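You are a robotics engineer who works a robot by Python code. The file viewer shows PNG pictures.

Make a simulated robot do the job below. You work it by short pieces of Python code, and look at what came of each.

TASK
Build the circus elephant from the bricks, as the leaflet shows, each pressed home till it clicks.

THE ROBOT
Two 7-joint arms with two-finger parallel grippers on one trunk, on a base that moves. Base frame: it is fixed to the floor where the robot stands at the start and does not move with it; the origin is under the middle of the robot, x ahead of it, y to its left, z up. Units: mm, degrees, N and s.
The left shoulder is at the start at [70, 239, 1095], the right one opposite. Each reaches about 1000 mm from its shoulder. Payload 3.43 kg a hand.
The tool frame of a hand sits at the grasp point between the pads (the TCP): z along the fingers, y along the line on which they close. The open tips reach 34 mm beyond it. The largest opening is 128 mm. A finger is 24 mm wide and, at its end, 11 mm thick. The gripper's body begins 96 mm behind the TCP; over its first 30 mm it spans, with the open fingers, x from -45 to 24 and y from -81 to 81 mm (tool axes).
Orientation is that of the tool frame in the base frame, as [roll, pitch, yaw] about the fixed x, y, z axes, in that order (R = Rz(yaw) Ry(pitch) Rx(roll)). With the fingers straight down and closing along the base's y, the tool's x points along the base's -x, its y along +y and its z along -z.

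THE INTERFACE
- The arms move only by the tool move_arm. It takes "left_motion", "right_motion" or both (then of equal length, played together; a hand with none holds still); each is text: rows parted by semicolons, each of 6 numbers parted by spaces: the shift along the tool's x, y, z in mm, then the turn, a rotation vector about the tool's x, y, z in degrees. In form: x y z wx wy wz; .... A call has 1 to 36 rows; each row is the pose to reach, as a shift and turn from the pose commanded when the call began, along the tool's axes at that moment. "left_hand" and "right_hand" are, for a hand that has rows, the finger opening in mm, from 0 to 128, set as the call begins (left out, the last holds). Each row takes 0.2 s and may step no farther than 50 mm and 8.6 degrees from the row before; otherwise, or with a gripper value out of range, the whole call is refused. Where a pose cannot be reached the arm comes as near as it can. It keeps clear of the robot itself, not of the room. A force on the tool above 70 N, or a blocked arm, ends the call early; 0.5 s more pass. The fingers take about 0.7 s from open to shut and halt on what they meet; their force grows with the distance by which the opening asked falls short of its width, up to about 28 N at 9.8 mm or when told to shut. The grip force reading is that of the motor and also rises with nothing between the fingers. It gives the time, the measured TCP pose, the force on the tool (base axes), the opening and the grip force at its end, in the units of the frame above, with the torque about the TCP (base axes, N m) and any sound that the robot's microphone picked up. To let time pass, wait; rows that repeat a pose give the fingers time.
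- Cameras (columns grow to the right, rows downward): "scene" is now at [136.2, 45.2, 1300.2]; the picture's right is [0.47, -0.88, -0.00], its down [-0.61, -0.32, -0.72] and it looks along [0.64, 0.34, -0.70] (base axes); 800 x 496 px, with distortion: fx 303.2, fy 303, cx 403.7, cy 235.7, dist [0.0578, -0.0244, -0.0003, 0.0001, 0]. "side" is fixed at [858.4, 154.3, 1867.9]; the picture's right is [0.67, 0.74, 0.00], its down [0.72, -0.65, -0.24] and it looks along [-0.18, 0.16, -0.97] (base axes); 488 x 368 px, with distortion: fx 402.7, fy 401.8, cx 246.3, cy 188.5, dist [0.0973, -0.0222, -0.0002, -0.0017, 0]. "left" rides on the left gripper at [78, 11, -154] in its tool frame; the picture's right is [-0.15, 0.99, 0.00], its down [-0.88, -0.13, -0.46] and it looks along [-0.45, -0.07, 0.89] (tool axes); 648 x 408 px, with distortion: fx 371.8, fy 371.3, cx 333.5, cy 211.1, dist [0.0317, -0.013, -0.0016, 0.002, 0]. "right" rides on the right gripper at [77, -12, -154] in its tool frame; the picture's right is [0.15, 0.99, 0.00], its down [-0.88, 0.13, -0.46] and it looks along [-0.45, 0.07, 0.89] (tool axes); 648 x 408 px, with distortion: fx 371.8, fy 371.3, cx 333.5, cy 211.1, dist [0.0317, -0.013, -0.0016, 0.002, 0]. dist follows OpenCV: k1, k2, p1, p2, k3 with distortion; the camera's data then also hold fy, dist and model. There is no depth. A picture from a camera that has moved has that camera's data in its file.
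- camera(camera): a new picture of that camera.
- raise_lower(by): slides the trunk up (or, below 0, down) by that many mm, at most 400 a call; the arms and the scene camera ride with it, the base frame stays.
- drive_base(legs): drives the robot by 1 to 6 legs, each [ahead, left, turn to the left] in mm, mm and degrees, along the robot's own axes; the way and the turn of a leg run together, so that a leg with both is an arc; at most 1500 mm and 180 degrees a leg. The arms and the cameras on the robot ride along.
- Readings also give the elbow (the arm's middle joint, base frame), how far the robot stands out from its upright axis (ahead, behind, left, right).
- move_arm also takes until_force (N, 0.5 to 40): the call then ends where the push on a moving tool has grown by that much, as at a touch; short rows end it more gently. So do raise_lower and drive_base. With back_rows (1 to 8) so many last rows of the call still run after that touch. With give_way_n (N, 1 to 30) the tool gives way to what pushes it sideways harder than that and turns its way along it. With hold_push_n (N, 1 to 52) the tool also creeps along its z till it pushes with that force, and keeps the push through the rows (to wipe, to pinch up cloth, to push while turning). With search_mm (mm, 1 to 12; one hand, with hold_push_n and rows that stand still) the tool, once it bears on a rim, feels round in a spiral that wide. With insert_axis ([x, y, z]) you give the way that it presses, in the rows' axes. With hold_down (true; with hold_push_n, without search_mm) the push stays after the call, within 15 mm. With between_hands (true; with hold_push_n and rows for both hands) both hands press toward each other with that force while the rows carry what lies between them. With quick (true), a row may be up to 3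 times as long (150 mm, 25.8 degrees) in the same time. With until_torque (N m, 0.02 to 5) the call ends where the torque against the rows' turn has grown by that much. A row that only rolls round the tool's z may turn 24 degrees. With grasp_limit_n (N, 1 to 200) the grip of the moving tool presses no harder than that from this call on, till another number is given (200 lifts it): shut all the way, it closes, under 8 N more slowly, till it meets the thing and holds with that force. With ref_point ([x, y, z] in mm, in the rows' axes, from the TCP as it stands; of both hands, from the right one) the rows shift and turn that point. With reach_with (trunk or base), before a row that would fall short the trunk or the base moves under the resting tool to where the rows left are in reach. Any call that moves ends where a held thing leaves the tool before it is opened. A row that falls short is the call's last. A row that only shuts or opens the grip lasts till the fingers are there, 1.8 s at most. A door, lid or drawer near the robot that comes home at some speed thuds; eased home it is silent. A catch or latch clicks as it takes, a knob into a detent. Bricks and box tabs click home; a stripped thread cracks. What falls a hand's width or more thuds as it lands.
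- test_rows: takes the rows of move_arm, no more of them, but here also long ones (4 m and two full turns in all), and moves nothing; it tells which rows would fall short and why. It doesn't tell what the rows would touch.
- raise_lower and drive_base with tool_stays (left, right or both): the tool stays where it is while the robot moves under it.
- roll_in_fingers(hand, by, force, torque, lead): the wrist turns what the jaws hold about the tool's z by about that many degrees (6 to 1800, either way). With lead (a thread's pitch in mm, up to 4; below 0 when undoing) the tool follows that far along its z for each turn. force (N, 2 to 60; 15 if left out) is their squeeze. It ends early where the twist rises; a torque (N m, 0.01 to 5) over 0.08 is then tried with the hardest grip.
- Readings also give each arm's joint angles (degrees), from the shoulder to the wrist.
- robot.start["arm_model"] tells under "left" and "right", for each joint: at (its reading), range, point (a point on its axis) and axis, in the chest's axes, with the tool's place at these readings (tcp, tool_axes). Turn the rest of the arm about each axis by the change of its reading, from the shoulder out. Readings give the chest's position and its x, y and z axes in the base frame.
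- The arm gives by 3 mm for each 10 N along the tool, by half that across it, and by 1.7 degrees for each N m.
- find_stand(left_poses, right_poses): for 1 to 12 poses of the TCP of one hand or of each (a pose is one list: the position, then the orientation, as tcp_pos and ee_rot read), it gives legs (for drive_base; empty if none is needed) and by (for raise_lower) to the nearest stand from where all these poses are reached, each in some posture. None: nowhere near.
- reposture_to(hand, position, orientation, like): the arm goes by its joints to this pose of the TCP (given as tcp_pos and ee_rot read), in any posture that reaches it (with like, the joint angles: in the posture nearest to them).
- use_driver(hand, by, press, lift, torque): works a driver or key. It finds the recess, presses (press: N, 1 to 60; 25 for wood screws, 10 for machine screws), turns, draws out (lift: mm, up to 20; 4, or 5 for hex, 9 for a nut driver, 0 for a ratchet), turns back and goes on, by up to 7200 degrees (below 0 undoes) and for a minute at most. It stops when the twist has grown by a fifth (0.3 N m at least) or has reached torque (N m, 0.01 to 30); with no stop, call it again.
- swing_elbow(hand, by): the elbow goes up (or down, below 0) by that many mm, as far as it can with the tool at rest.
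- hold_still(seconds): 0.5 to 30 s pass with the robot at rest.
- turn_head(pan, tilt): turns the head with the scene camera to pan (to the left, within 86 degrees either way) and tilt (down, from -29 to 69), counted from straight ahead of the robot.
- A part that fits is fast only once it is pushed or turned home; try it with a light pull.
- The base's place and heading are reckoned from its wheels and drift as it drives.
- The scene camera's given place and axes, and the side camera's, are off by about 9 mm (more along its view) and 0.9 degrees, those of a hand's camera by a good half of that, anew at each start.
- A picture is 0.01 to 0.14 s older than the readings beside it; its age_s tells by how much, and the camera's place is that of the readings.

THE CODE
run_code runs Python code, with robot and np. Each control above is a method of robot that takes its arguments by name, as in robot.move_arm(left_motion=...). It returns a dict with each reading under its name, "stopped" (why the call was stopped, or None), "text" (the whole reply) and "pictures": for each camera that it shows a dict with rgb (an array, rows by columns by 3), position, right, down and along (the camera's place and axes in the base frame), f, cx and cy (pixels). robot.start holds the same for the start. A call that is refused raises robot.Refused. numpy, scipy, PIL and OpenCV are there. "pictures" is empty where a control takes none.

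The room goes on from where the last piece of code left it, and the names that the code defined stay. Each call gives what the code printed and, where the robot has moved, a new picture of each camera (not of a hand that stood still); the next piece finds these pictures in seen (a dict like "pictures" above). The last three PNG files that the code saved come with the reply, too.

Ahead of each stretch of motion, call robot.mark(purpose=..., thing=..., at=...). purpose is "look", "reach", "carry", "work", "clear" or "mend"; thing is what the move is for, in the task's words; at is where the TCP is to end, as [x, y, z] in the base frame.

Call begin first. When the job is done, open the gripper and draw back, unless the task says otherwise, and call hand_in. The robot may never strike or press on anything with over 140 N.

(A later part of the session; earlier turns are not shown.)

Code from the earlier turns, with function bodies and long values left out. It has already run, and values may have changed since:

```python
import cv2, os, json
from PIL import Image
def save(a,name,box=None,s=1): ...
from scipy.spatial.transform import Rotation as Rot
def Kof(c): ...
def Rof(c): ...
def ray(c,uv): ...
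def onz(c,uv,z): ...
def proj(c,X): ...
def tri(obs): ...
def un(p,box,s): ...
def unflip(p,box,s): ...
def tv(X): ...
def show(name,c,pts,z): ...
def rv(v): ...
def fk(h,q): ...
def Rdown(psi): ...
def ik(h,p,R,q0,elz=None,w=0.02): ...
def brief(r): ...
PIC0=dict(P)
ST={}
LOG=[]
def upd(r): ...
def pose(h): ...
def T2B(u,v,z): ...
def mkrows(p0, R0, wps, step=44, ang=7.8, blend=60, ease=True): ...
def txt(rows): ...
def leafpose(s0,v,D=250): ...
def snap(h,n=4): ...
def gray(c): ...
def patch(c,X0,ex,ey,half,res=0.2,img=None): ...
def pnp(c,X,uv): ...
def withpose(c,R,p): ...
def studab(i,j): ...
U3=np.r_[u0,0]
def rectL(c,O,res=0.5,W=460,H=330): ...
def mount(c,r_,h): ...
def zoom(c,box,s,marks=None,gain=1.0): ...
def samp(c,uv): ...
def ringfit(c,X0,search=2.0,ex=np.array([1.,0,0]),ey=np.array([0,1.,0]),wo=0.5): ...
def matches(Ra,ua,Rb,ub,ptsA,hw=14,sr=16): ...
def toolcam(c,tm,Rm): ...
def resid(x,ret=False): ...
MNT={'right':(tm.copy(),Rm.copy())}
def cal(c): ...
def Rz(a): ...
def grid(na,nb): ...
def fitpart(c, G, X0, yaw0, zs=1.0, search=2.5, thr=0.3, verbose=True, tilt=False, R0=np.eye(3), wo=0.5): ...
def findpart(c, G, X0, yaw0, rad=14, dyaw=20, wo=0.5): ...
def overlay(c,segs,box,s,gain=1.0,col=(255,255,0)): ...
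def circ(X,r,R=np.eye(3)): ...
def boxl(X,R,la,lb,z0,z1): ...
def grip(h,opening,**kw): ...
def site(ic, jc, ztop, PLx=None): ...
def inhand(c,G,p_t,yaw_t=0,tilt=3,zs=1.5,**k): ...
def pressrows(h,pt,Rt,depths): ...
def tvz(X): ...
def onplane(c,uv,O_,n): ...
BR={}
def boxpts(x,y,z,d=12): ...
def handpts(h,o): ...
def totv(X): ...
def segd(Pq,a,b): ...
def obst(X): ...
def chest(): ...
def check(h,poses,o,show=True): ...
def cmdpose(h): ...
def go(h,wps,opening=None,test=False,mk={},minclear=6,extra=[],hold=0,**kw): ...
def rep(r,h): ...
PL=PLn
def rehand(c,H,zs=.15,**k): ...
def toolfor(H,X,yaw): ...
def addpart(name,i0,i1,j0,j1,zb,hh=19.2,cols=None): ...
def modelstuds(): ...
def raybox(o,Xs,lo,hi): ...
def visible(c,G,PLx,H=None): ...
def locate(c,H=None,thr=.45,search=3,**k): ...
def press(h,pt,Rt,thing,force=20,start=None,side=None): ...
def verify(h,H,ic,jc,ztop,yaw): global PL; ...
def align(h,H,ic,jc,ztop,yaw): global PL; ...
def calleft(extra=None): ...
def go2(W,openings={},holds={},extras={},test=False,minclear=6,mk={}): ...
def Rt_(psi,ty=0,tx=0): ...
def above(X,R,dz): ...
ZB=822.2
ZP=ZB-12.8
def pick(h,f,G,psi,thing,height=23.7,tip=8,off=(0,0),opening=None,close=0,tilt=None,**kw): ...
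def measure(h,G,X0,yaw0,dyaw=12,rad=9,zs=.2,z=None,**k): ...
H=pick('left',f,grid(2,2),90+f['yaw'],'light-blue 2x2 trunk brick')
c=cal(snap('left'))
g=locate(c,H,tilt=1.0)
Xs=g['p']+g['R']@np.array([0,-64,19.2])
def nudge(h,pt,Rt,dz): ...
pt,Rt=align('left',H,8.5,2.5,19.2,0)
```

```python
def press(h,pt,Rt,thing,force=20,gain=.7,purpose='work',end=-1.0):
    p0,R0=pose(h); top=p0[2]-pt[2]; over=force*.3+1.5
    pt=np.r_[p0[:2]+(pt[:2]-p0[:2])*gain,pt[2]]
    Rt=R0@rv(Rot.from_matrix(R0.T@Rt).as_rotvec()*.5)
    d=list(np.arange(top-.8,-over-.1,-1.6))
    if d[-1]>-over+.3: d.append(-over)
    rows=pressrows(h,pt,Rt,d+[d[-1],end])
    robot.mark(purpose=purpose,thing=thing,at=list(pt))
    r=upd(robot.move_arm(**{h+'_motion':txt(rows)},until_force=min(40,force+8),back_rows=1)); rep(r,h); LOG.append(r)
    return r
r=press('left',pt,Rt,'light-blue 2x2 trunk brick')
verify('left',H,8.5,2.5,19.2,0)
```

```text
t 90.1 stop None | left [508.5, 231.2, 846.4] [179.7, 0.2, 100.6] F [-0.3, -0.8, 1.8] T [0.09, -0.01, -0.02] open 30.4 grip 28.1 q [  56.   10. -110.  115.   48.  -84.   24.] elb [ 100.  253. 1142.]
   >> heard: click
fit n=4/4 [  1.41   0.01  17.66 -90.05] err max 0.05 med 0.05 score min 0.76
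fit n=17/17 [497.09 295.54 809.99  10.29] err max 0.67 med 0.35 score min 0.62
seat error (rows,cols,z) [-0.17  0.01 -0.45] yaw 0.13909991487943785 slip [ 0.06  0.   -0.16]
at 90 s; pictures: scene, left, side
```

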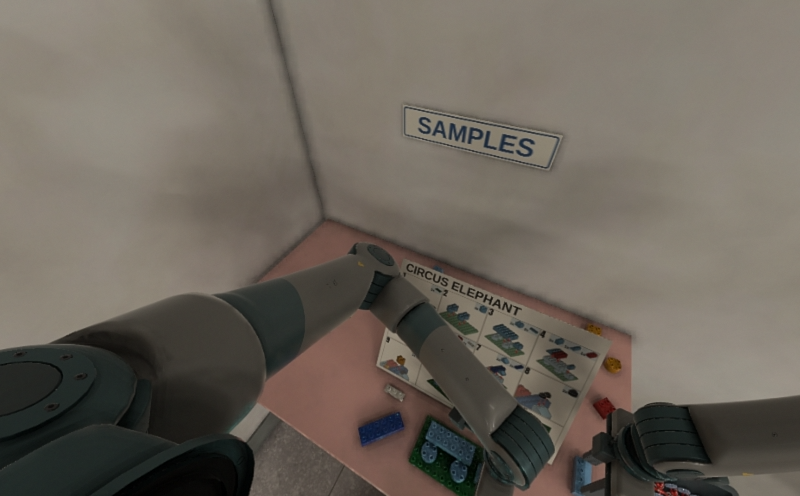

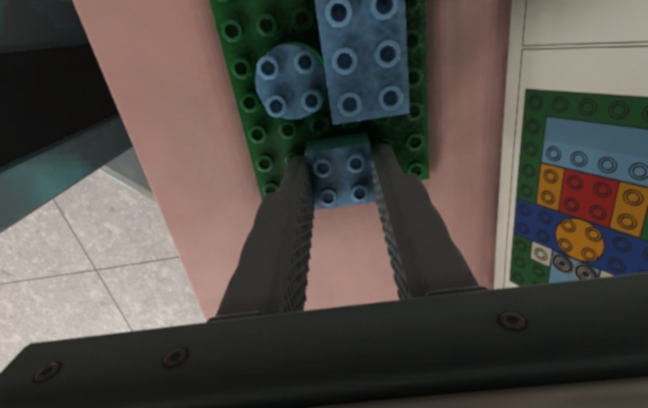

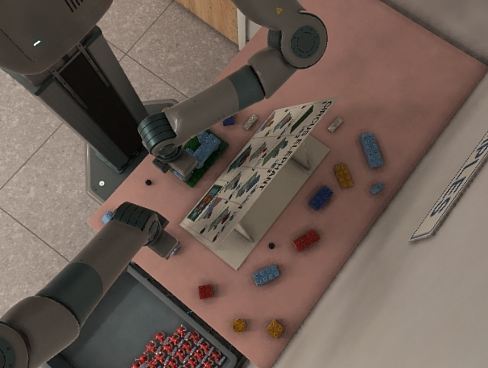

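```python
addpart('trunk1',8,9,2,3,0); PL['p'][2]=ZP
BR['lb6_b']=(T2B(366,311.5,ZB),-27)
p0,R0=pose('left'); Rl=Rdown(243); pl=above(BR['lb6_b'][0],Rl,20)
robot.mark(purpose='reach',thing='second light-blue 2x6 body brick',at=list(pl))
r=go('left',[(p0+[0,0,62],R0,22),(T2B(45,345,915),Rdown(160),110),(T2B(275,372,915),Rdown(215),70),(pl+[0,0,14],Rdown(240),12),(pl,Rl)],opening=46,hold=1,extra=[(pl-[0,0,36],Rl)])
if r: c,f=measure('left',grid(6,2),*BR['lb6_b'])
```

```text
clear {'hand-leaflet': (17, 19), 'hand-wall': (50, 21), 'arm-leaflet': (58, 22), 'arm-wall': (65, 22), 'elbow-leaflet': (77, 0), 'elbow-wall': (52, 11)} of 23 q end [ 62.  34. -87.  60.  76. -67.  80.] elbow [  79.  425. 1215.]
t 96.0 stop None | left [803.8, 660.0, 873.6] [179.8, -0.1, -117.1] F [1.0, 0.8, -0.2] T [0.02, 0.06, 0.0] open 45.3 grip 0.0 q [ 64.  37. -87.  67.  76. -71.  84.] elb [  77.  447. 1230.]
fit n=10/12 [802.88 661.24 821.96 -26.68] err max 0.76 med 0.25 score min 0.37
at 96 s; pictures: scene, left, side
```

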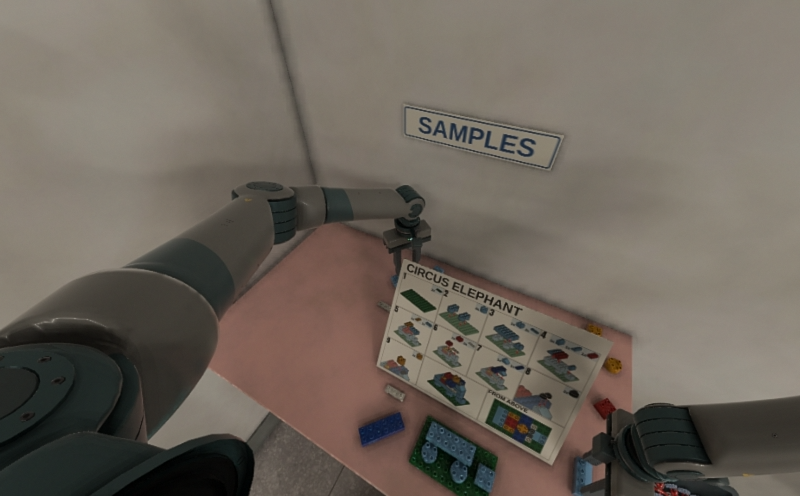

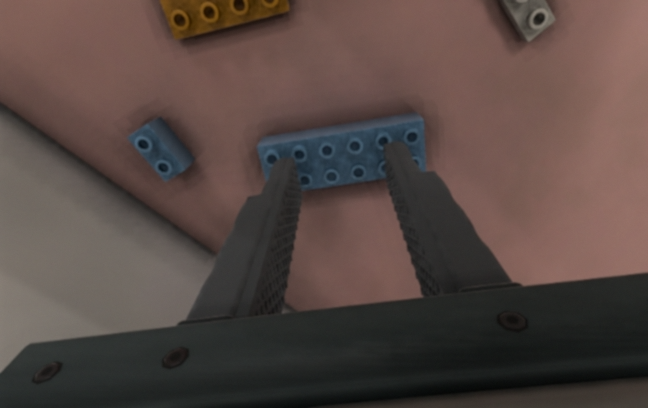

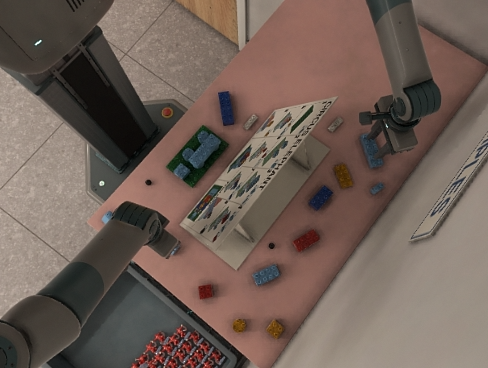

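```python
def pick(h,f,G,psi,thing,height=23.7,tip=8,off=(0,0),opening=None,close=0,tilt=None,tol=2.5,**kw):
    Rg=Rdown(psi)
    if tilt is not None: Rg=Rg@rv(np.radians(tilt))
    ptip=f['p']+Rz(f['yaw'])@np.r_[off,0]+[0,0,tip-height]; pg=ptip-34*Rg[:,2]
    robot.mark(purpose='reach',thing=thing,at=list(pg))
    p0,R0=pose(h); d=max(min((p0[2]-pg[2])*.6,height-tip+3),3)
    wide=opening is not None and opening-ST[h+'_opening']>20
    r=go(h,[(pg+[0,0,d],Rg,6),(pg,Rg)],opening=opening,mk=dict(step=12 if wide else 22))
    if r is None or r['stopped']: return None
    c1=cal(snap(h,3)); f1=fitpart(c1,G,f['p'],f['yaw'],zs=.15)
    p_t=Rg.T@(f['p']-pg)
    if f1 is not None:
        e=c1['R'].T@(f1['p']-c1['tcp'])-p_t; print('offset before closing',e)
        if np.abs(e[:2]).max()>tol: print('NOT CLOSED'); return None
    r=grip(h,close,**kw)
    c2=cal(snap(h)); 
    if f1 is not None: p_t[2]+=(e[2]+(c2['tcp'][2]-pg[2]))/3; p_t[0]+=e[0]
    R0t=c2['R'].T@Rz(psi)
    ct=withpose(c2,MNT[h][1],MNT[h][0])
    H=fitpart(ct,G,p_t,f['yaw']-psi,zs=.1 if len(G)<6 else .3,R0=R0t)
    H['G0']=G; H['R0']=R0t; H['height']=height; return H
H=pick('left',f,grid(6,2),270+f['yaw'],'second light-blue 2x6 body brick',opening=110)
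if H:
    pt,Rt=toolfor(H,site(3.5,1.5-3/16,38.4+4.5+6),PL['yaw']-90)
    print(pt,Rot.from_matrix(Rt).as_euler('xyz',degrees=True))
    p0,R0=pose('left')
    robot.mark(purpose='carry',thing='second light-blue 2x6 body brick',at=list(pt))
    r=go('left',[(p0+[0,0,55],R0,22),(T2B(280,375,925),Rdown(225),70),(T2B(20,365,930),Rt,120),(pt+[0,0,45],Rt,30),(pt,Rt)])
    if r: pt,Rt=align('left',H,3.5,1.5,38.4,-90)
```

```text
clear {'hand-leaflet': (41, 0), 'hand-wall': (51, 0), 'arm-leaflet': (59, 3), 'arm-wall': (65, 0)} of 4 q end [ 62.  35. -87.  61.  76. -67.  82.] elbow [  79.  429. 1214.]
t 97.3 stop None | left [805.3, 661.3, 841.9] [179.8, 0.2, -116.6] F [-0.4, 0.2, -0.3] T [0.0, 0.04, 0.03] open 109.8 grip 0.0 q [ 62.  35. -87.  62.  75. -68.  83.] elb [  77.  432. 1215.]
fit n=12/12 [804.44 662.19 822.89 -26.61] err max 0.26 med 0.12 score min 0.72
offset before closing [-0.34  1.1   0.71]
t 98.3 stop None | left [804.9, 661.1, 841.6] [-180.0, 0.0, -116.6] F [-0.4, -0.3, 0.2] T [0.05, 0.01, 0.0] open 94.5 grip 27.7 q [ 62.  35. -86.  62.  75. -68.  83.] elb [  78.  432. 1215.]
fit n=12/12 [   0.12    0.11   18.74 -269.92] err max 0.37 med 0.13 score min 0.68
[475.67 307.8  877.04] [ 180.     -0.   -169.71]
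clear {'hand-leaflet': (16, 2), 'hand-wall': (49, 0), 'arm-leaflet': (71, 0), 'arm-wall': (58, 8), 'elbow-wall': (38, 8)} of 19 q end [ 47.  23. -98. 128.  43. -95. 105.] elbow [  47.  352. 1108.]
t 102.6 stop None | left [474.5, 308.4, 875.3] [-179.8, 0.0, -170.0] F [-0.7, 0.7, -0.2] T [-0.03, 0.0, 0.0] open 94.5 grip 27.4 q [ 47.  23. -99. 128.  43. -95. 106.] elb [  45.  353. 1108.]
fit n=12/12 [   0.15   -0.09   18.84 -269.78] err max 0.54 med 0.23 score min 0.75
fit n=24/24 [497.7  295.13 808.36  10.23] err max 0.62 med 0.17 score min 0.69
to go (rows,cols,z) [ 4.63 -1.09 -9.7 ] [0.2  0.03 0.1 ]
at 103 s; pictures: scene, left, side
```

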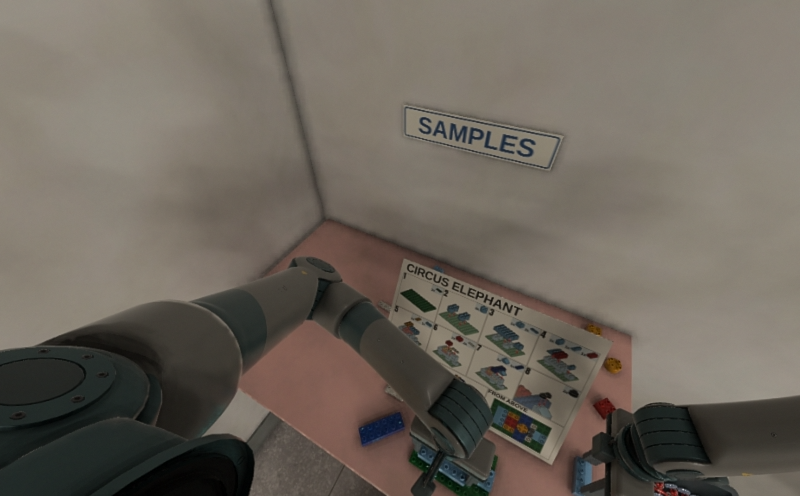

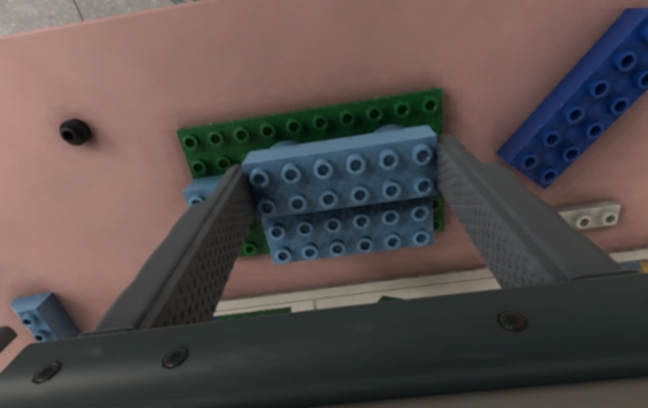

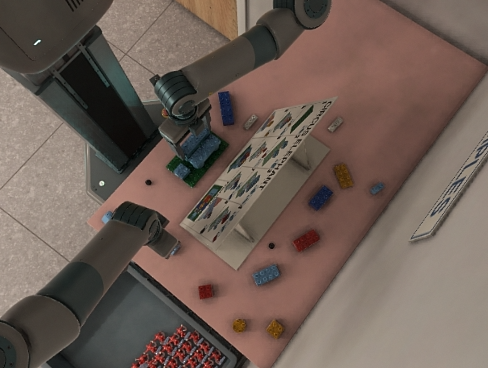

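```python
def seat(h,H,ic,jc,ztop,yaw,thing,force=20,away=(0,0),pt=None,Rt=None,lim=.9):
    if pt is None: pt,Rt=align(h,H,ic,jc,ztop,yaw)
    aw=Rz(PL['yaw'])@np.r_[away,0]
    if np.linalg.norm((pt-pose(h)[0])[:2])>.7:
        robot.mark(purpose='carry',thing=thing,at=list(pt+[0,0,6.3]))
        nudge(h,pt+aw,Rt,6.3); pt,Rt=align(h,H,ic,jc,ztop,yaw)
    e=np.linalg.norm((pt-pose(h)[0])[:2])
    if e>1.8: print('NOT PRESSED',e); return None
    r=press(h,pt+aw*.3,Rt,thing,force=force)
    e=verify(h,H,ic,jc,ztop,yaw)
    PL['p'][2]=ZP
    return 'click' in r['text']
ok=seat('left',H,3.5,1.5,38.4,-90,'second light-blue 2x6 body brick',force=28,away=(-.4,0),pt=pt,Rt=Rt); print(ok)
```

```text
t 103.3 stop None | left [478.3, 308.6, 872.6] [-179.8, -0.1, -170.0] F [0.2, 0.0, 0.2] T [0.0, -0.02, -0.02] open 94.5 grip 28.1 q [ 47.  23. -99. 127.  43. -94. 105.] elb [  45.  353. 1108.]
fit n=12/12 [   0.12   -0.1    18.9  -269.8 ] err max 0.56 med 0.21 score min 0.77
fit n=22/22 [497.44 295.91 808.76  10.21] err max 0.48 med 0.16 score min 0.69
to go (rows,cols,z) [ 0.71  0.22 -6.54] [ 0.21 -0.06  0.08]
t 106.4 stop None | left [478.4, 309.6, 866.8] [179.9, -0.1, -169.7] F [-0.9, -1.2, 3.1] T [-0.29, -0.08, -0.06] open 94.5 grip 28.2 q [  47.   23. -100.  126.   43.  -93.  105.] elb [  44.  351. 1107.]
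   >> heard: click
fit n=12/12 [   0.1    -0.09   18.93 -269.8 ] err max 0.55 med 0.21 score min 0.77
fit n=21/21 [496.55 296.8  810.03  10.36] err max 0.67 med 0.15 score min 0.75
seat error (rows,cols,z) [ 0.31 -0.2  -0.56] yaw 0.06508914706006408 slip [-0.02  0.01  0.04]
True
at 106 s; pictures: scene, left, side
```

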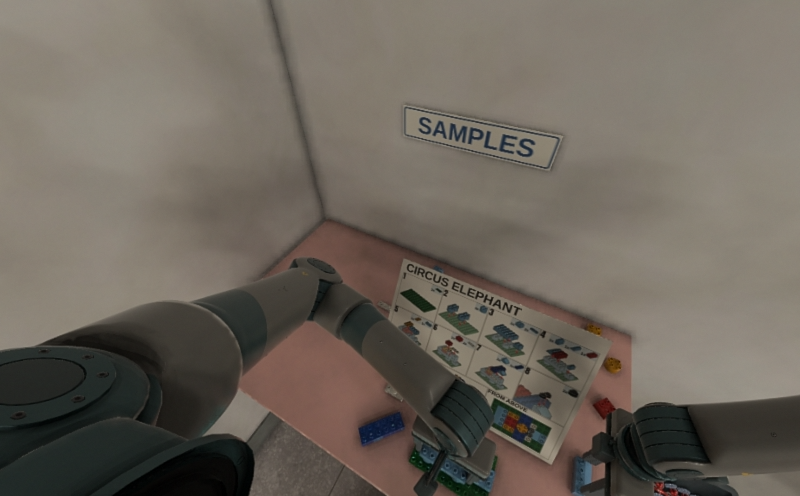

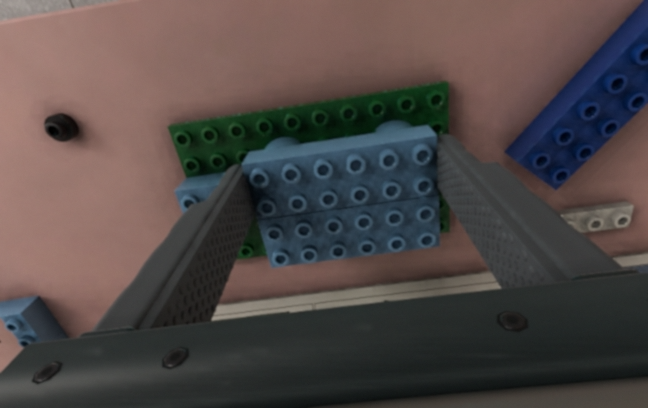

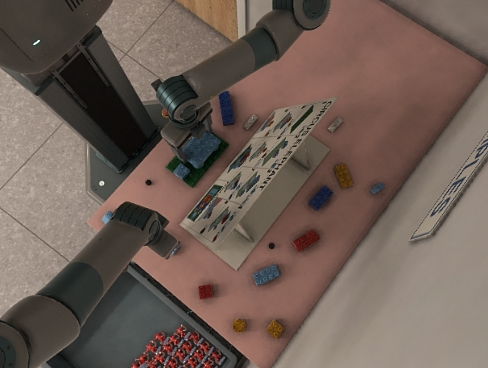

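```python
addpart('body2',1,6,1,2,19.2)
p0,R0=pose('left'); Rl=Rt_(175,-10); pl=above(BR['lb12'][0],Rl,22)
robot.mark(purpose='reach',thing='light-blue 1x2 trunk brick',at=list(pl))
W=[(p0+[0,0,50],R0,22),(T2B(30,365,930),R0,120),(T2B(290,370,930),Rt_(182,-6),70),(pl+[0,0,25],Rl,20),(pl,Rl)]
r=go('left',W,opening=104,hold=1,extra=[(pl-[0,0,36],Rl)],test=True)
```

```text
clear {'hand-leaflet': (39, 14), 'hand-wall': (19, 20), 'arm-leaflet': (29, 20), 'arm-wall': (38, 20), 'elbow-wall': (41, 8)} of 21 q end [ 64.  25. -90.  52.  75. -57.  15.] elbow [ 110.  366. 1212.]
NOT MOVED 21 rows; every row is in reach
at 106 s; pictures: scene, side
```

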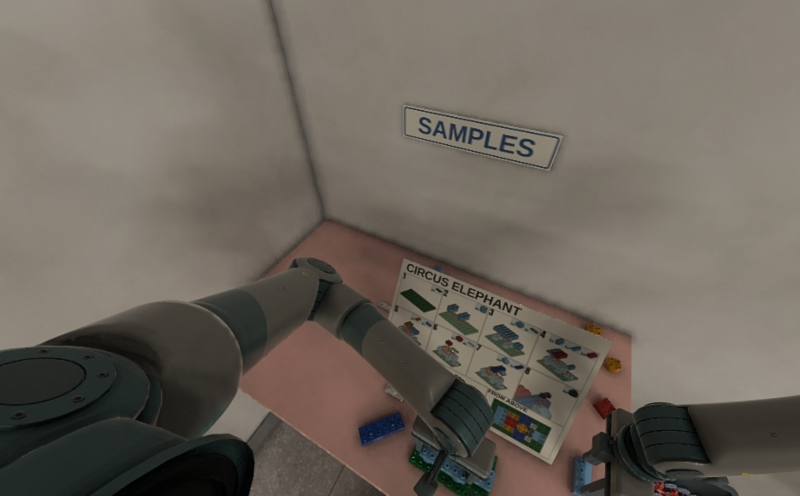

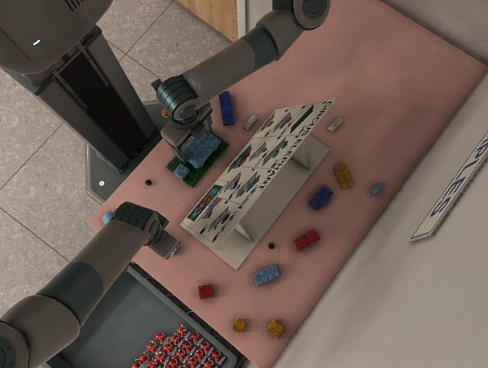

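```python
r=go('left',W,opening=104,hold=1,extra=[(pl-[0,0,36],Rl)])
c,f=measure('right',grid(4,1),*BR['slope4'],thr=.5)
H=pick('right',f,grid(4,1),270+f['yaw'],'light-blue 2x4 slope brick',off=(0,-6),opening=78,tip=7.5)
if H:
    H['pad']=[0,16,0]
    pt,Rt=toolfor(H,site(2,2.5,57.6+4.5+6),PL['yaw']+180)
    print(pt,Rot.from_matrix(Rt).as_euler('xyz',degrees=True))
    p0,R0=pose('right')
    robot.mark(purpose='carry',thing='light-blue 2x4 slope brick',at=list(pt))
    W=[(p0+[0,0,55]-20*U3,Rdown(275),25),(T2B(10,-130,925),Rdown(195),60),(pt+[0,0,24],Rdown(104),18),(pt,Rt)]
    r=go('right',W)
    if r: pt,Rt=align('right',H,2,2.5,57.6,180)
```

```text
clear {'hand-leaflet': (39, 14), 'hand-wall': (19, 20), 'arm-leaflet': (29, 20), 'arm-wall': (38, 20), 'elbow-wall': (41, 8)} of 21 q end [ 64.  25. -90.  52.  75. -57.  15.] elbow [ 110.  366. 1212.]
t 111.4 stop None | left [884.5, 595.3, 879.4] [179.9, 10.2, 174.9] F [-0.1, 0.7, -0.1] T [-0.03, -0.01, 0.0] open 103.5 grip 0.0 q [ 67.  29. -91.  61.  74. -60.  21.] elb [ 108.  392. 1236.]
fit n=3/4 [628.58  89.88 822.24  12.14] err max 0.06 med 0.06 score min 0.81
clear {'hand-leaflet': (23, 3)} of 4 q end [  85.   28. -144.  117. -129.   45. -164.] elbow [ 141. -448. 1328.]
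t 112.7 stop None | right [630.1, 84.0, 838.3] [-179.9, 0.1, -78.1] F [0.1, -0.4, 0.5] T [-0.03, -0.03, 0.0] open 77.6 grip 0.0 q [  84.   28. -144.  118. -130.   46. -163.] elb [ 138. -451. 1327.]
fit n=4/4 [628.7   89.16 822.05  12.36] err max 0.11 med 0.08 score min 0.87
offset before closing [ 0.69  0.34 -1.54]
t 114.1 stop None | right [630.2, 83.7, 838.4] [-180.0, 0.1, -78.1] F [-0.1, -0.2, -0.1] T [0.0, 0.04, 0.0] open 62.8 grip 28.0 q [  85.   28. -144.  118. -130.   46. -163.] elb [ 138. -451. 1327.]
fit n=4/4 [  -6.02    0.18   16.8  -269.98] err max 0.27 med 0.09 score min 0.72
[488.12 342.07 894.29] [180.    0.1 100.1]
clear {'hand-leaflet': (35, 0)} of 25 q end [  49.    6.  -95.  114. -131.   99.   17.] elbow [  76. -276. 1102.]
NOT MOVED 25 rows; right hand would fall short: row 25 (row 25: joint 2, 7 at its end (1 is at the shoulder); short by 7.0 mm and 128.0 degrees; another posture of the arm reaches the last pose; with reach_with the robot looks for a place from which the rows are in reach)
at 114 s; pictures: scene, right, left, side
```

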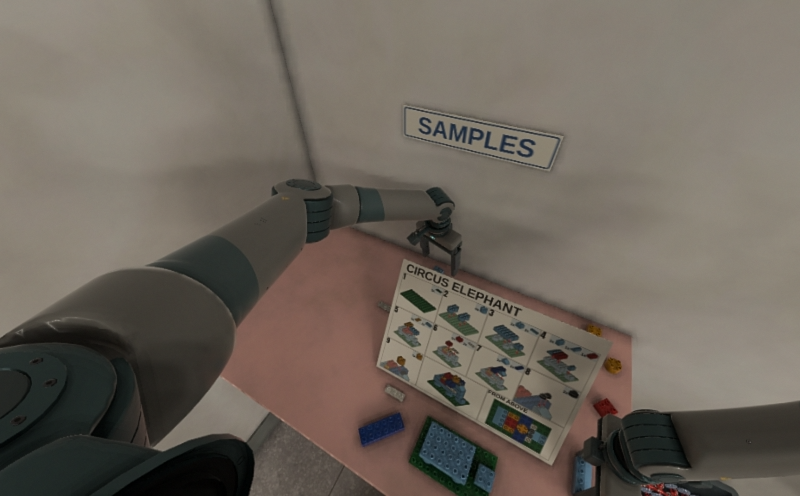

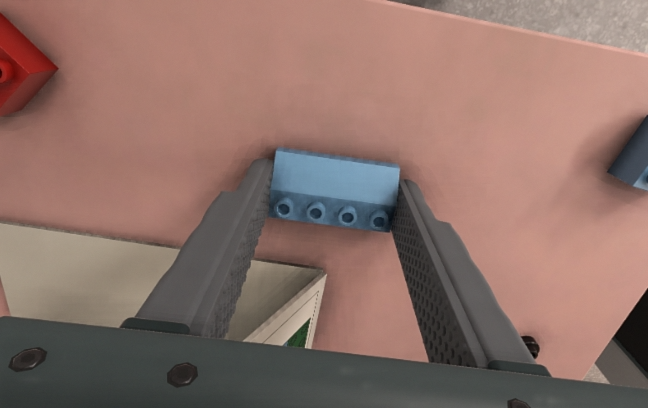

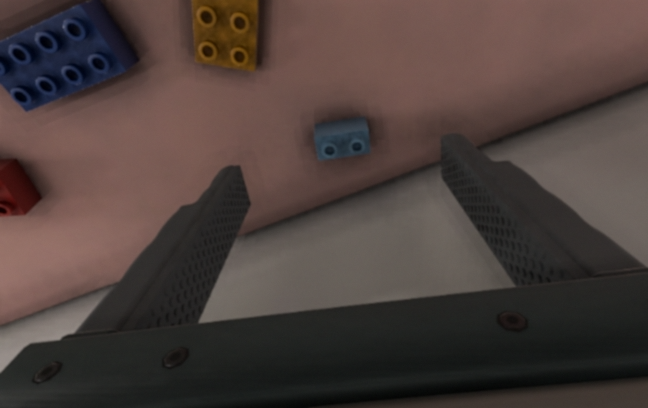

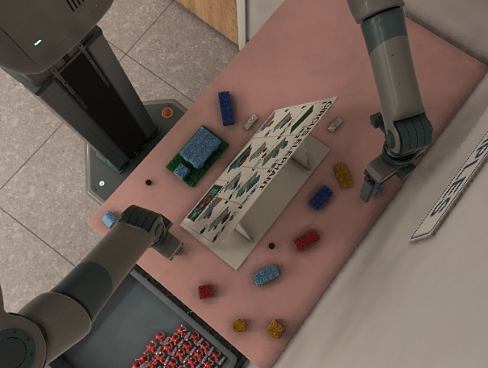

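```python
_mk=mkrows
def mkrows(*a,**k):
    rows,poses=_mk(*a,**k); prev=np.zeros(3)
    for r_ in rows:
        w=r_[3:]; n=np.linalg.norm(w)
        if n>90:
            alt=w*(n-360)/n
            if np.linalg.norm(alt-prev)<np.linalg.norm(w-prev): r_[3:]=alt
        prev=r_[3:].copy()
    return rows,poses
r=go('right',W)
if r: pt,Rt=align('right',H,2,2.5,57.6,180)
```

```text
clear {'hand-leaflet': (35, 0)} of 25 q end [  49.    6.  -95.  114. -131.   99.   17.] elbow [  76. -276. 1102.]
t 119.7 stop None | right [486.9, 342.6, 894.0] [179.9, 0.0, 100.5] F [0.1, -0.5, -1.1] T [0.01, -0.01, 0.0] open 62.8 grip 28.3 q [  48.    6.  -95.  115. -132.   99.   17.] elb [  74. -275. 1101.]
fit n=4/4 [  -6.27   -0.03   16.83 -269.91] err max 0.13 med 0.07 score min 0.87
fit n=25/25 [497.05 296.35 809.99  10.23] err max 0.45 med 0.24 score min 0.85
to go (rows,cols,z) [ 1.84 -1.02 -9.6 ] [-0.12  0.08 -0.6 ]
at 120 s; pictures: scene, right, side
```

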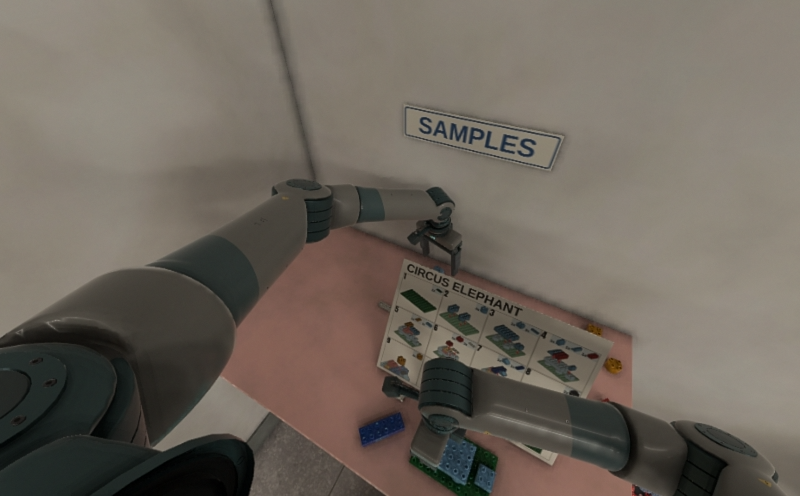

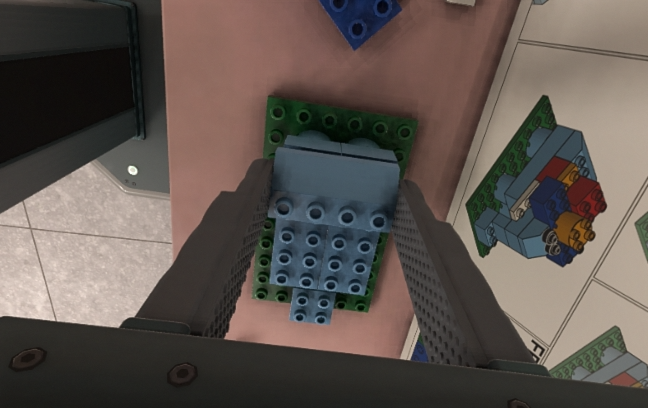

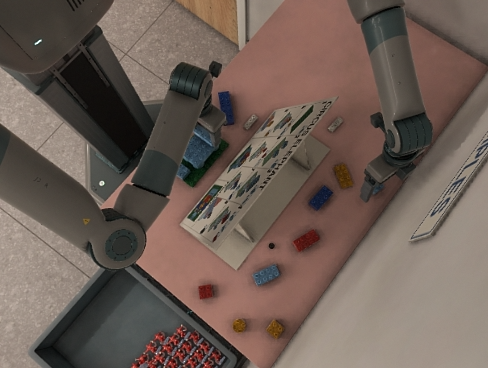

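```python
ok=seat('right',H,2,2.5,57.6,180,'light-blue 2x4 slope brick',force=28,pt=pt,Rt=Rt); print(ok)
```

```text
t 120.4 stop None | right [487.9, 341.9, 890.4] [179.9, 0.1, 99.6] F [0.3, -0.1, -0.4] T [0.01, 0.02, 0.01] open 62.8 grip 27.7 q [  48.    6.  -95.  114. -132.   99.   17.] elb [  70. -279. 1094.]
fit n=4/4 [  -6.27   -0.03   16.82 -269.88] err max 0.13 med 0.09 score min 0.85
fit n=25/25 [496.45 296.08 809.46  10.14] err max 0.50 med 0.21 score min 0.82
to go (rows,cols,z) [ 0.42 -0.31 -6.53] [-0.02  0.1   0.19]
t 123.4 stop None | right [489.3, 341.3, 884.5] [180.0, 0.1, 99.7] F [-1.1, -1.6, 3.8] T [0.03, 0.06, 0.03] open 62.8 grip 28.6 q [  48.    6.  -95.  114. -133.   98.   17.] elb [  72. -278. 1096.]
   >> heard: click
fit n=4/4 [  -6.33   -0.02   16.89 -269.86] err max 0.15 med 0.06 score min 0.88
fit n=25/25 [497.03 296.07 810.4    9.93] err max 0.47 med 0.20 score min 0.82
seat error (rows,cols,z) [ 0.13 -0.48 -0.38] yaw 0.14362391017641585 slip [-0.06  0.01  0.07]
True
at 123 s; pictures: scene, right, side
```

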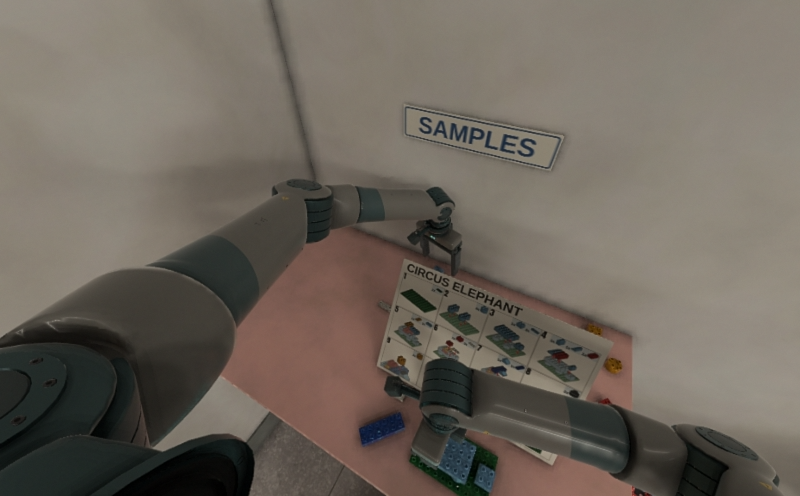

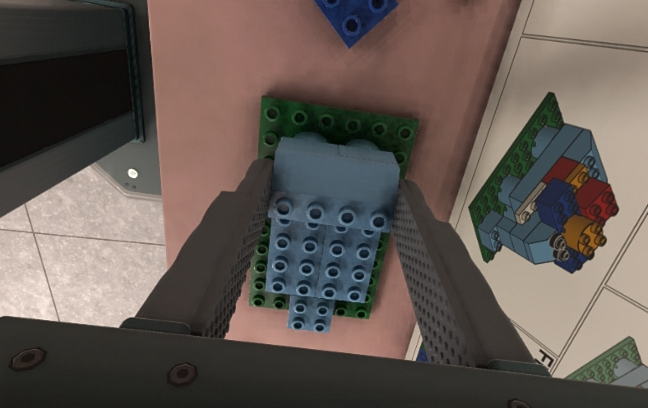

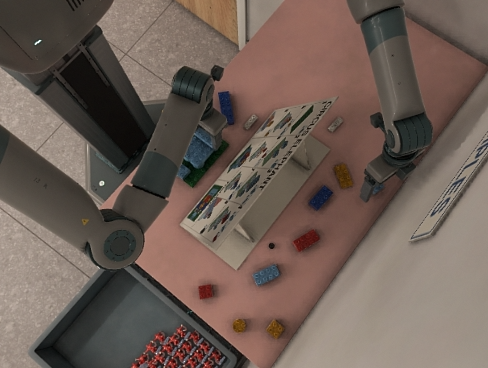

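```python
addpart('slope4',1,2,1,4,38.4,cols=[2])
def swivels(h,p,R,o=60):
    cp_,cR=chest()
    if cR[1,0]<0: cR=cR.T
    for ez in (-260,-200,-140,-80,-20):
        q0=np.array([70,15,-100,70,-90,60,-100.]) if h=='right' else np.array([70,15,-100,70,90,-60,30.])
        q,e,pts=ik(h,cR.T@(p-cp_),cR.T@R,q0,elz=ez,w=.002); pts=pts@cR.T+cp_
        print('  ',h,q.round(0),round(e,1),'elbow',tvz(pts[3]).round(0),'arm',round(obst(np.linspace(pts[3],pts[5],16))['leaflet'].min()-55),'hand',{k:round(v.min()) for k,v in obst(handpts(h,o)@R.T+p).items()})
for h,n,psi in [('right','red4',169),('left','red4',169),('right','lb4',73),('right','black_b',100),('right','yround',107)]:
    print(n); swivels(h,np.r_[BR[n][0][:2],840.5 if n!='black_b' else 836],Rdown(psi))
```

```text
red4
   right [  48.  -12.  -32.   39. -164.   86. -129.] 0.0 elbow [  82. -157. 1131.] arm -24 hand {'leaflet': 39, 'wall': 58}
   right [  61.   -4.  -82.   39. -116.   74. -114.] 0.0 elbow [ 129. -203. 1185.] arm 5 hand {'leaflet': 39, 'wall': 58}
   right [  73.   -7. -121.   39.  -78.   59. -112.] 0.0 elbow [ 154. -190. 1245.] arm 31 hand {'leaflet': 39, 'wall': 58}
   right [  79.  -12. -147.   39.  -49.   50. -118.] 0.1 elbow [ 157. -158. 1279.] arm 40 hand {'leaflet': 39, 'wall': 58}
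   right [  79.  -12. -147.   39.  -49.   49. -118.] 0.4 elbow [ 157. -159. 1279.] arm 41 hand {'leaflet': 39, 'wall': 58}
red4
   left [ 49.  -1. -50.  48.  35. -86.  14.] 0.0 elbow [  92.  179. 1125.] arm -26 hand {'leaflet': 47, 'wall': 58}
   left [ 61.   4. -85.  48.  66. -73.  25.] 0.0 elbow [ 132.  210. 1185.] arm 6 hand {'leaflet': 47, 'wall': 58}
   left [  72.    2. -115.   48.   93.  -60.   27.] 0.0 elbow [ 158.  199. 1245.] arm 33 hand {'leaflet': 47, 'wall': 58}
   left [  82.   -6. -147.   48.  129.  -45.   20.] 0.0 elbow [ 169.  150. 1300.] arm 48 hand {'leaflet': 47, 'wall': 58}
   left [  82.   -6. -147.   48.  129.  -45.   20.] 0.3 elbow [ 170.  150. 1300.] arm 48 hand {'leaflet': 47, 'wall': 58}
lb4
   right [  50.   14.  -64.   65. -131.   85.  -19.] 0.0 elbow [  88. -345. 1126.] arm -15 hand {'leaflet': 40, 'wall': 72}
   right [  61.   17.  -87.   65. -113.   73.  -12.] 0.0 elbow [ 124. -362. 1185.] arm 4 hand {'leaflet': 40, 'wall': 72}
   right [  72.   16. -110.   65.  -97.   61.   -8.] 0.0 elbow [ 153. -352. 1245.] arm 20 hand {'leaflet': 40, 'wall': 72}
   right [  82.    9. -134.   65.  -76.   46.   -9.] 0.0 elbow [ 175. -314. 1305.] arm 31 hand {'leaflet': 40, 'wall': 72}
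   right [  86.    4. -147.   65.  -62.   38.  -14.] 0.1 elbow [ 182. -280. 1332.] arm 36 hand {'leaflet': 40, 'wall': 72}
black_b
   right [  51.   11.  -71.   69. -129.   84.  -37.] 0.0 elbow [  93. -318. 1126.] arm -36 hand {'leaflet': 6, 'wall': 110}
   right [  62.   13.  -93.   69. -113.   73.  -29.] 0.0 elbow [ 131. -328. 1185.] arm -17 hand {'leaflet': 6, 'wall': 110}
   right [  72.   10. -113.   69.  -98.   60.  -25.] 0.0 elbow [ 159. -313. 1245.] arm -2 hand {'leaflet': 6, 'wall': 110}
   right [  82.    4. -135.   69.  -80.   45.  -26.] 0.0 elbow [ 178. -271. 1305.] arm 6 hand {'leaflet': 6, 'wall': 110}
   right [  86.   -2. -147.   69.  -66.   37.  -30.] 0.1 elbow [ 181. -236. 1333.] arm 9 hand {'leaflet': 6, 'wall': 110}
yround
   right [  47.   23.  -53.   63. -131.   85.  -68.] 0.0 elbow [  65. -412. 1126.] arm 85 hand {'leaflet': 93, 'wall': 53}
   right [  58.   28.  -80.   63. -113.   73.  -60.] 0.0 elbow [  96. -438. 1186.] arm 93 hand {'leaflet': 93, 'wall': 53}
   right [  70.   27. -106.   63.  -96.   60.  -57.] 0.0 elbow [ 126. -435. 1245.] arm 97 hand {'leaflet': 93, 'wall': 53}
   right [  82.   21. -133.   63.  -74.   46.  -58.] 0.0 elbow [ 156. -401. 1305.] arm 98 hand {'leaflet': 93, 'wall': 53}
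   right [  86.   16. -147.   63.  -59.   38.  -63.] 0.1 elbow [ 169. -371. 1331.] arm 97 hand {'leaflet': 93, 'wall': 53}
at 123 s; pictures: none, as the robot has not moved
```

```python
p0,R0=pose('right'); Rr=Rdown(169.2); pr_=above(BR['red4'][0],Rr,72)
robot.mark(purpose='reach',thing='red 2x4 brick',at=list(pr_))
W=[(p0+[0,0,55],R0,28),(T2B(100,20,1115),Rdown(128),60),(T2B(240,5,1172),Rdown(150),80),(T2B(378,0,1130),Rr,70),(pr_,Rr)]
r=go('right',W,opening=78,hold=1,minclear=15)
```

```text
clear {'hand-leaflet': (21, 17), 'hand-wall': (57, 14), 'arm-leaflet': (70, 17), 'arm-wall': (57, 13)} of 18 q end [  67.    2.  -83.   54. -112.   82. -106.] elbow [ 153. -245. 1225.]
t 128.0 stop None | right [867.2, 359.5, 926.6] [-179.9, 0.2, 169.4] F [-0.1, 0.1, 0.2] T [0.0, 0.01, 0.01] open 77.7 grip 0.0 q [  71.    2.  -92.   56. -105.   77. -103.] elb [ 160. -253. 1245.]
at 128 s; pictures: scene, right, side
```

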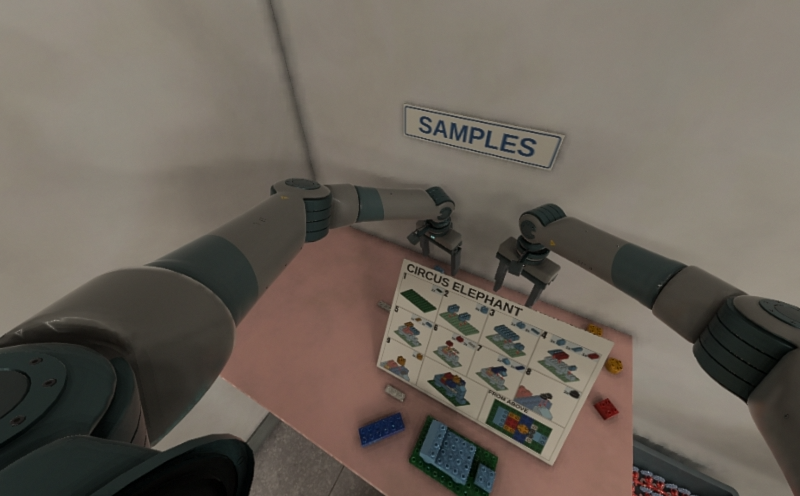

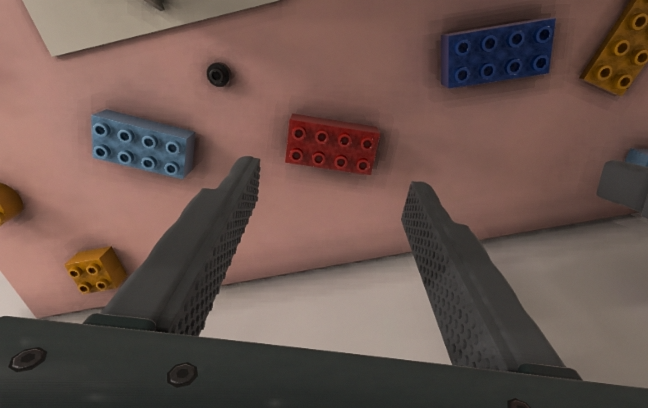

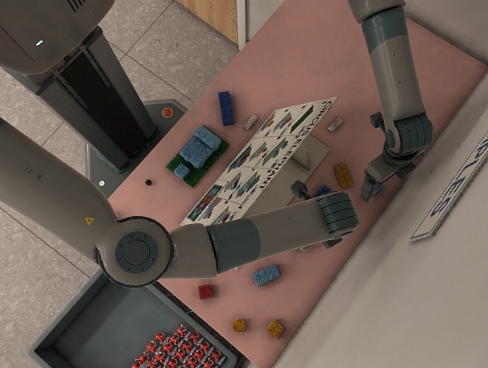

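```python
cR_=cal(snap('right'))
for k,G in (('lb4',grid(4,2)),('red4',grid(4,2))):
    X,y=findpart(cR_,G,np.r_[BR[k][0][:2],ZB],BR[k][1],rad=6,dyaw=6); g=fitpart(cR_,G,X,y,zs=.3); print(k,tvz(g['p'])); BR[k]=(g['p'],g['yaw'])
c,f=measure('left',grid(2,1),*BR['lb12'])
H=pick('left',f,grid(2,1),90+f['yaw'],'light-blue 1x2 trunk brick',opening=46,tip=5.5,tilt=(0,-10,0))
if H:
    pt,Rt=toolfor(H,site(8,2.5,38.4+4.5+6),PL['yaw'])
    print(pt,Rot.from_matrix(Rt).as_euler('xyz',degrees=True))
    p0,R0=pose('left')
    robot.mark(purpose='carry',thing='light-blue 1x2 trunk brick',at=list(pt))
    W=[(p0+[0,0,58]-8*U3,R0,25),(T2B(300,368,935),Rt_(178,-10),70),(T2B(25,360,945),Rt_(150,-10),120),(T2B(0,40,945),Rt,40),(pt+[0,0,50],Rt,30),(pt,Rt)]
    r=go('left',W)
    if r: pt,Rt=align('left',H,8,2.5,38.4,0)
```

```text
fit n=8/8 [863.58 221.84 821.86  73.44] err max 0.11 med 0.05 score min 1.06
lb4 [ 348.45 -131.85  821.86]
fit n=8/8 [867.13 357.93 822.11  79.36] err max 0.11 med 0.07 score min 0.80
red4 [375.62   1.59 822.11]
fit n=2/2 [889.59 595.9  822.18  85.1 ] err max 0.03 med 0.03 score min 0.73
clear {'hand-leaflet': (71, 0), 'hand-wall': (19, 0), 'arm-leaflet': (28, 2), 'arm-wall': (38, 2)} of 3 q end [ 64.  26. -91.  53.  74. -57.  17.] elbow [ 113.  370. 1210.]
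t 129.6 stop None | left [884.1, 597.6, 836.3] [-179.8, 9.9, 175.1] F [0.8, 0.2, -0.3] T [-0.03, 0.01, -0.04] open 46.1 grip 0.0 q [ 64.  26. -90.  55.  74. -57.  17.] elb [ 109.  371. 1210.]
fit n=2/2 [888.75 596.79 822.14  85.08] err max 0.17 med 0.17 score min 0.71
offset before closing [ 0.97 -0.36 -1.32]
t 130.4 stop None | left [884.0, 595.7, 838.7] [-179.7, 9.9, 175.1] F [-0.6, -0.4, 0.5] T [-0.01, 0.0, -0.03] open 31.1 grip 27.5 q [ 64.  26. -90.  55.  74. -58.  17.] elb [ 109.  371. 1210.]
fit n=2/2 [ -2.54   0.23  16.13 -90.04] err max 0.24 med 0.23 score min 0.52
[505.64 246.08 873.75] [-179.7     9.9    99.98]
clear {'hand-leaflet': (39, 4), 'hand-wall': (22, 0), 'arm-leaflet': (45, 0), 'arm-wall': (41, 0), 'elbow-wall': (24, 10)} of 22 q end [  54.   19. -105.  123.   45.  -79.   19.] elbow [  88.  320. 1138.]
t 136.0 stop None | left [504.4, 248.3, 870.8] [-179.6, 9.6, 100.0] F [0.2, 0.5, 0.0] T [-0.02, -0.03, 0.04] open 31.1 grip 27.8 q [  55.   18. -106.  123.   44.  -79.   20.] elb [  86.  321. 1138.]
fit n=2/2 [ -2.54  -0.04  16.14 -89.88] err max 0.03 med 0.03 score min 0.65
fit n=15/15 [497.7  296.11 809.13  10.01] err max 0.59 med 0.25 score min 0.78
to go (rows,cols,z) [ 1.85 -2.48 -7.8 ] [-0.28 -0.15 -0.08]
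at 136 s; pictures: scene, left, side
```

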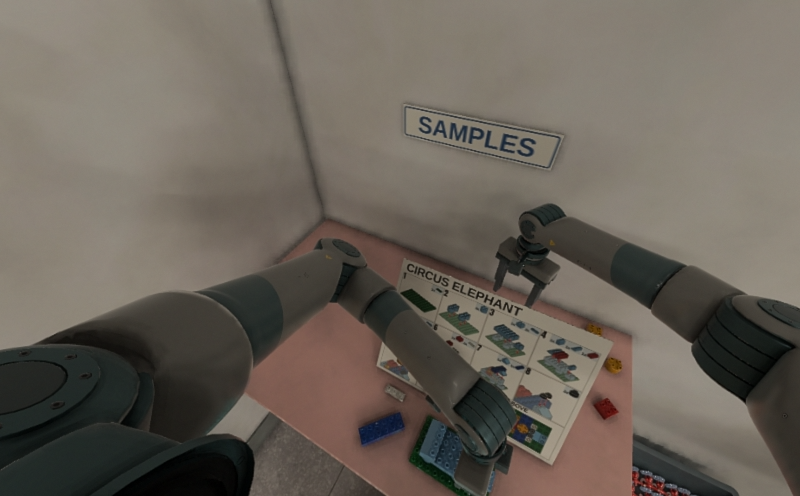

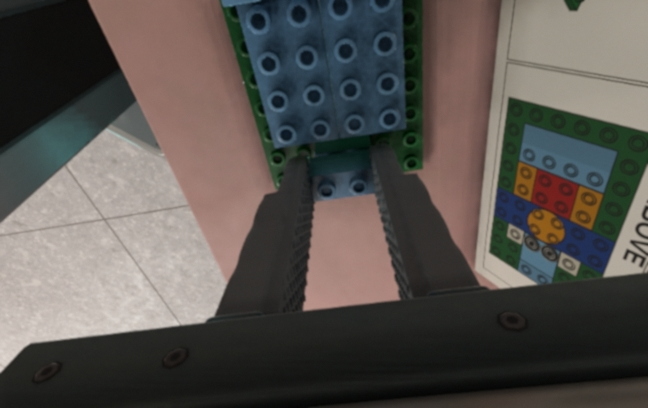

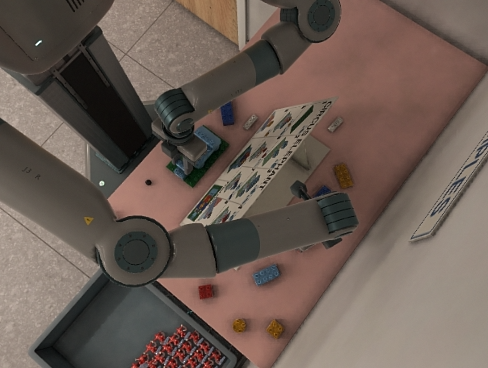

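```python
import glob
fl=sorted(glob.glob('pics/*_left.json'))[-16:]
for fn in fl:
    j=json.load(open(fn)); print(fn,j.get('position'))
```

```text
pics/323_left.json [783.7, 617.0, 1016.2]
pics/324_left.json [783.7, 617.0, 1016.2]
pics/325_left.json [783.7, 617.0, 1016.2]
pics/326_left.json [783.7, 617.0, 1016.2]
pics/329_left.json [783.0, 618.8, 974.0]
pics/330_left.json [783.0, 618.8, 974.0]
pics/331_left.json [783.0, 618.8, 974.0]
pics/333_left.json [784.4, 617.6, 974.9]
pics/334_left.json [784.4, 617.6, 974.9]
pics/335_left.json [784.4, 617.6, 974.9]
pics/336_left.json [784.4, 617.6, 974.9]
pics/339_left.json [500.1, 351.4, 1008.4]
pics/340_left.json [500.1, 351.4, 1008.4]
pics/341_left.json [500.1, 351.4, 1008.4]
pics/342_left.json [500.1, 351.4, 1008.4]
pics/343_left.json [500.1, 351.4, 1008.4]
at 136 s; pictures: none, as the robot has not moved
```

```python
def fromfiles(ids,h,tcp,rot,op):
    c=dict(PIC0[h]); c.pop('g',None); c.pop('gs',None)
    c['rgb']=np.mean([np.array(Image.open('pics/%03d_%s.png'%(i,h)))[...,:3].astype(float) for i in ids],0).round().astype(np.uint8)
    c.update(hand=h,tcp=np.array(tcp,float),R=Rot.from_euler('xyz',rot,degrees=True).as_matrix(),opening=op); return cal(c)
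cg=fromfiles([333,334,335,336],'left',[884.0,595.7,838.7],[-179.7,9.9,175.1],31.1)
for k,G,z in (('yplate',grid(4,2),ZP),('navy4',grid(4,2),ZB)):
    X,y=findpart(cg,G,np.r_[BR[k][0][:2],z],BR[k][1],rad=6,dyaw=6); g=fitpart(cg,G,X,y,zs=5,thr=.5); print(k,g['p'][2]-z)
X=cg['tcp']+cg['R']@H['p']; print('held stud top',X,X[2]-ZB)
```

```text
fit n=4/8 [805.52 555.78 809.65 -23.01] err max 0.07 med 0.04 score min 0.95
yplate 0.2451435544760443
fit n=1/8 [809.42 464.52 822.2   95.  ] err max 0.00 med 0.00 score min 1.09
navy4 0.0
held stud top [889.24 595.12 823.23] 1.034475482724588
at 136 s; pictures: none, as the robot has not moved
```

```python
cm=MNT['left'][0]; H['p']=cm+(H['p']-cm)*(16.8-cm[2])/(H['p'][2]-cm[2])
_re=rehand
def rehand(c,H,zs=.05,**k): return _re(c,H,zs=zs,**k)
ok=seat('left',H,8,2.5,38.4,0,'light-blue 1x2 trunk brick',force=18); print(ok)
```

```text
fit n=2/2 [ -2.82  -0.07  16.8  -89.88] err max 0.05 med 0.05 score min 0.66
fit n=15/15 [497.7  296.12 809.14  10.02] err max 0.60 med 0.24 score min 0.78
to go (rows,cols,z) [ 1.88 -2.08 -7.2 ] [-0.28 -0.15 -0.08]
t 136.6 stop None | left [508.0, 246.4, 869.6] [-179.7, 10.1, 99.9] F [-0.9, -0.3, -0.3] T [0.02, 0.06, -0.01] open 31.1 grip 27.6 q [  54.   19. -105.  122.   44.  -78.   19.] elb [  85.  316. 1137.]
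fit n=2/2 [ -2.82  -0.07  16.79 -89.89] err max 0.03 med 0.03 score min 0.65
fit n=14/14 [498.87 296.02 809.12   9.97] err max 0.43 med 0.18 score min 0.76
to go (rows,cols,z) [-0.24  0.12 -6.02] [ 0.2   0.03 -0.04]
t 139.3 stop None | left [508.3, 247.7, 862.4] [-179.7, 10.1, 100.0] F [0.1, 0.3, -1.0] T [-0.03, 0.0, 0.02] open 31.1 grip 28.1 q [  55.   18. -106.  122.   44.  -77.   20.] elb [  82.  320. 1137.]
   >> heard: click
fit n=2/2 [ -2.93  -0.18  16.34 -89.71] err max 0.06 med 0.05 score min 0.72
fit n=13/13 [499.24 297.49 809.1   10.32] err max 0.49 med 0.18 score min 0.87
seat error (rows,cols,z) [-0.31 -0.36 -0.67] yaw -0.03206505697303896 slip [-0.11 -0.12 -0.46]
True
at 139 s; pictures: scene, left, side
```

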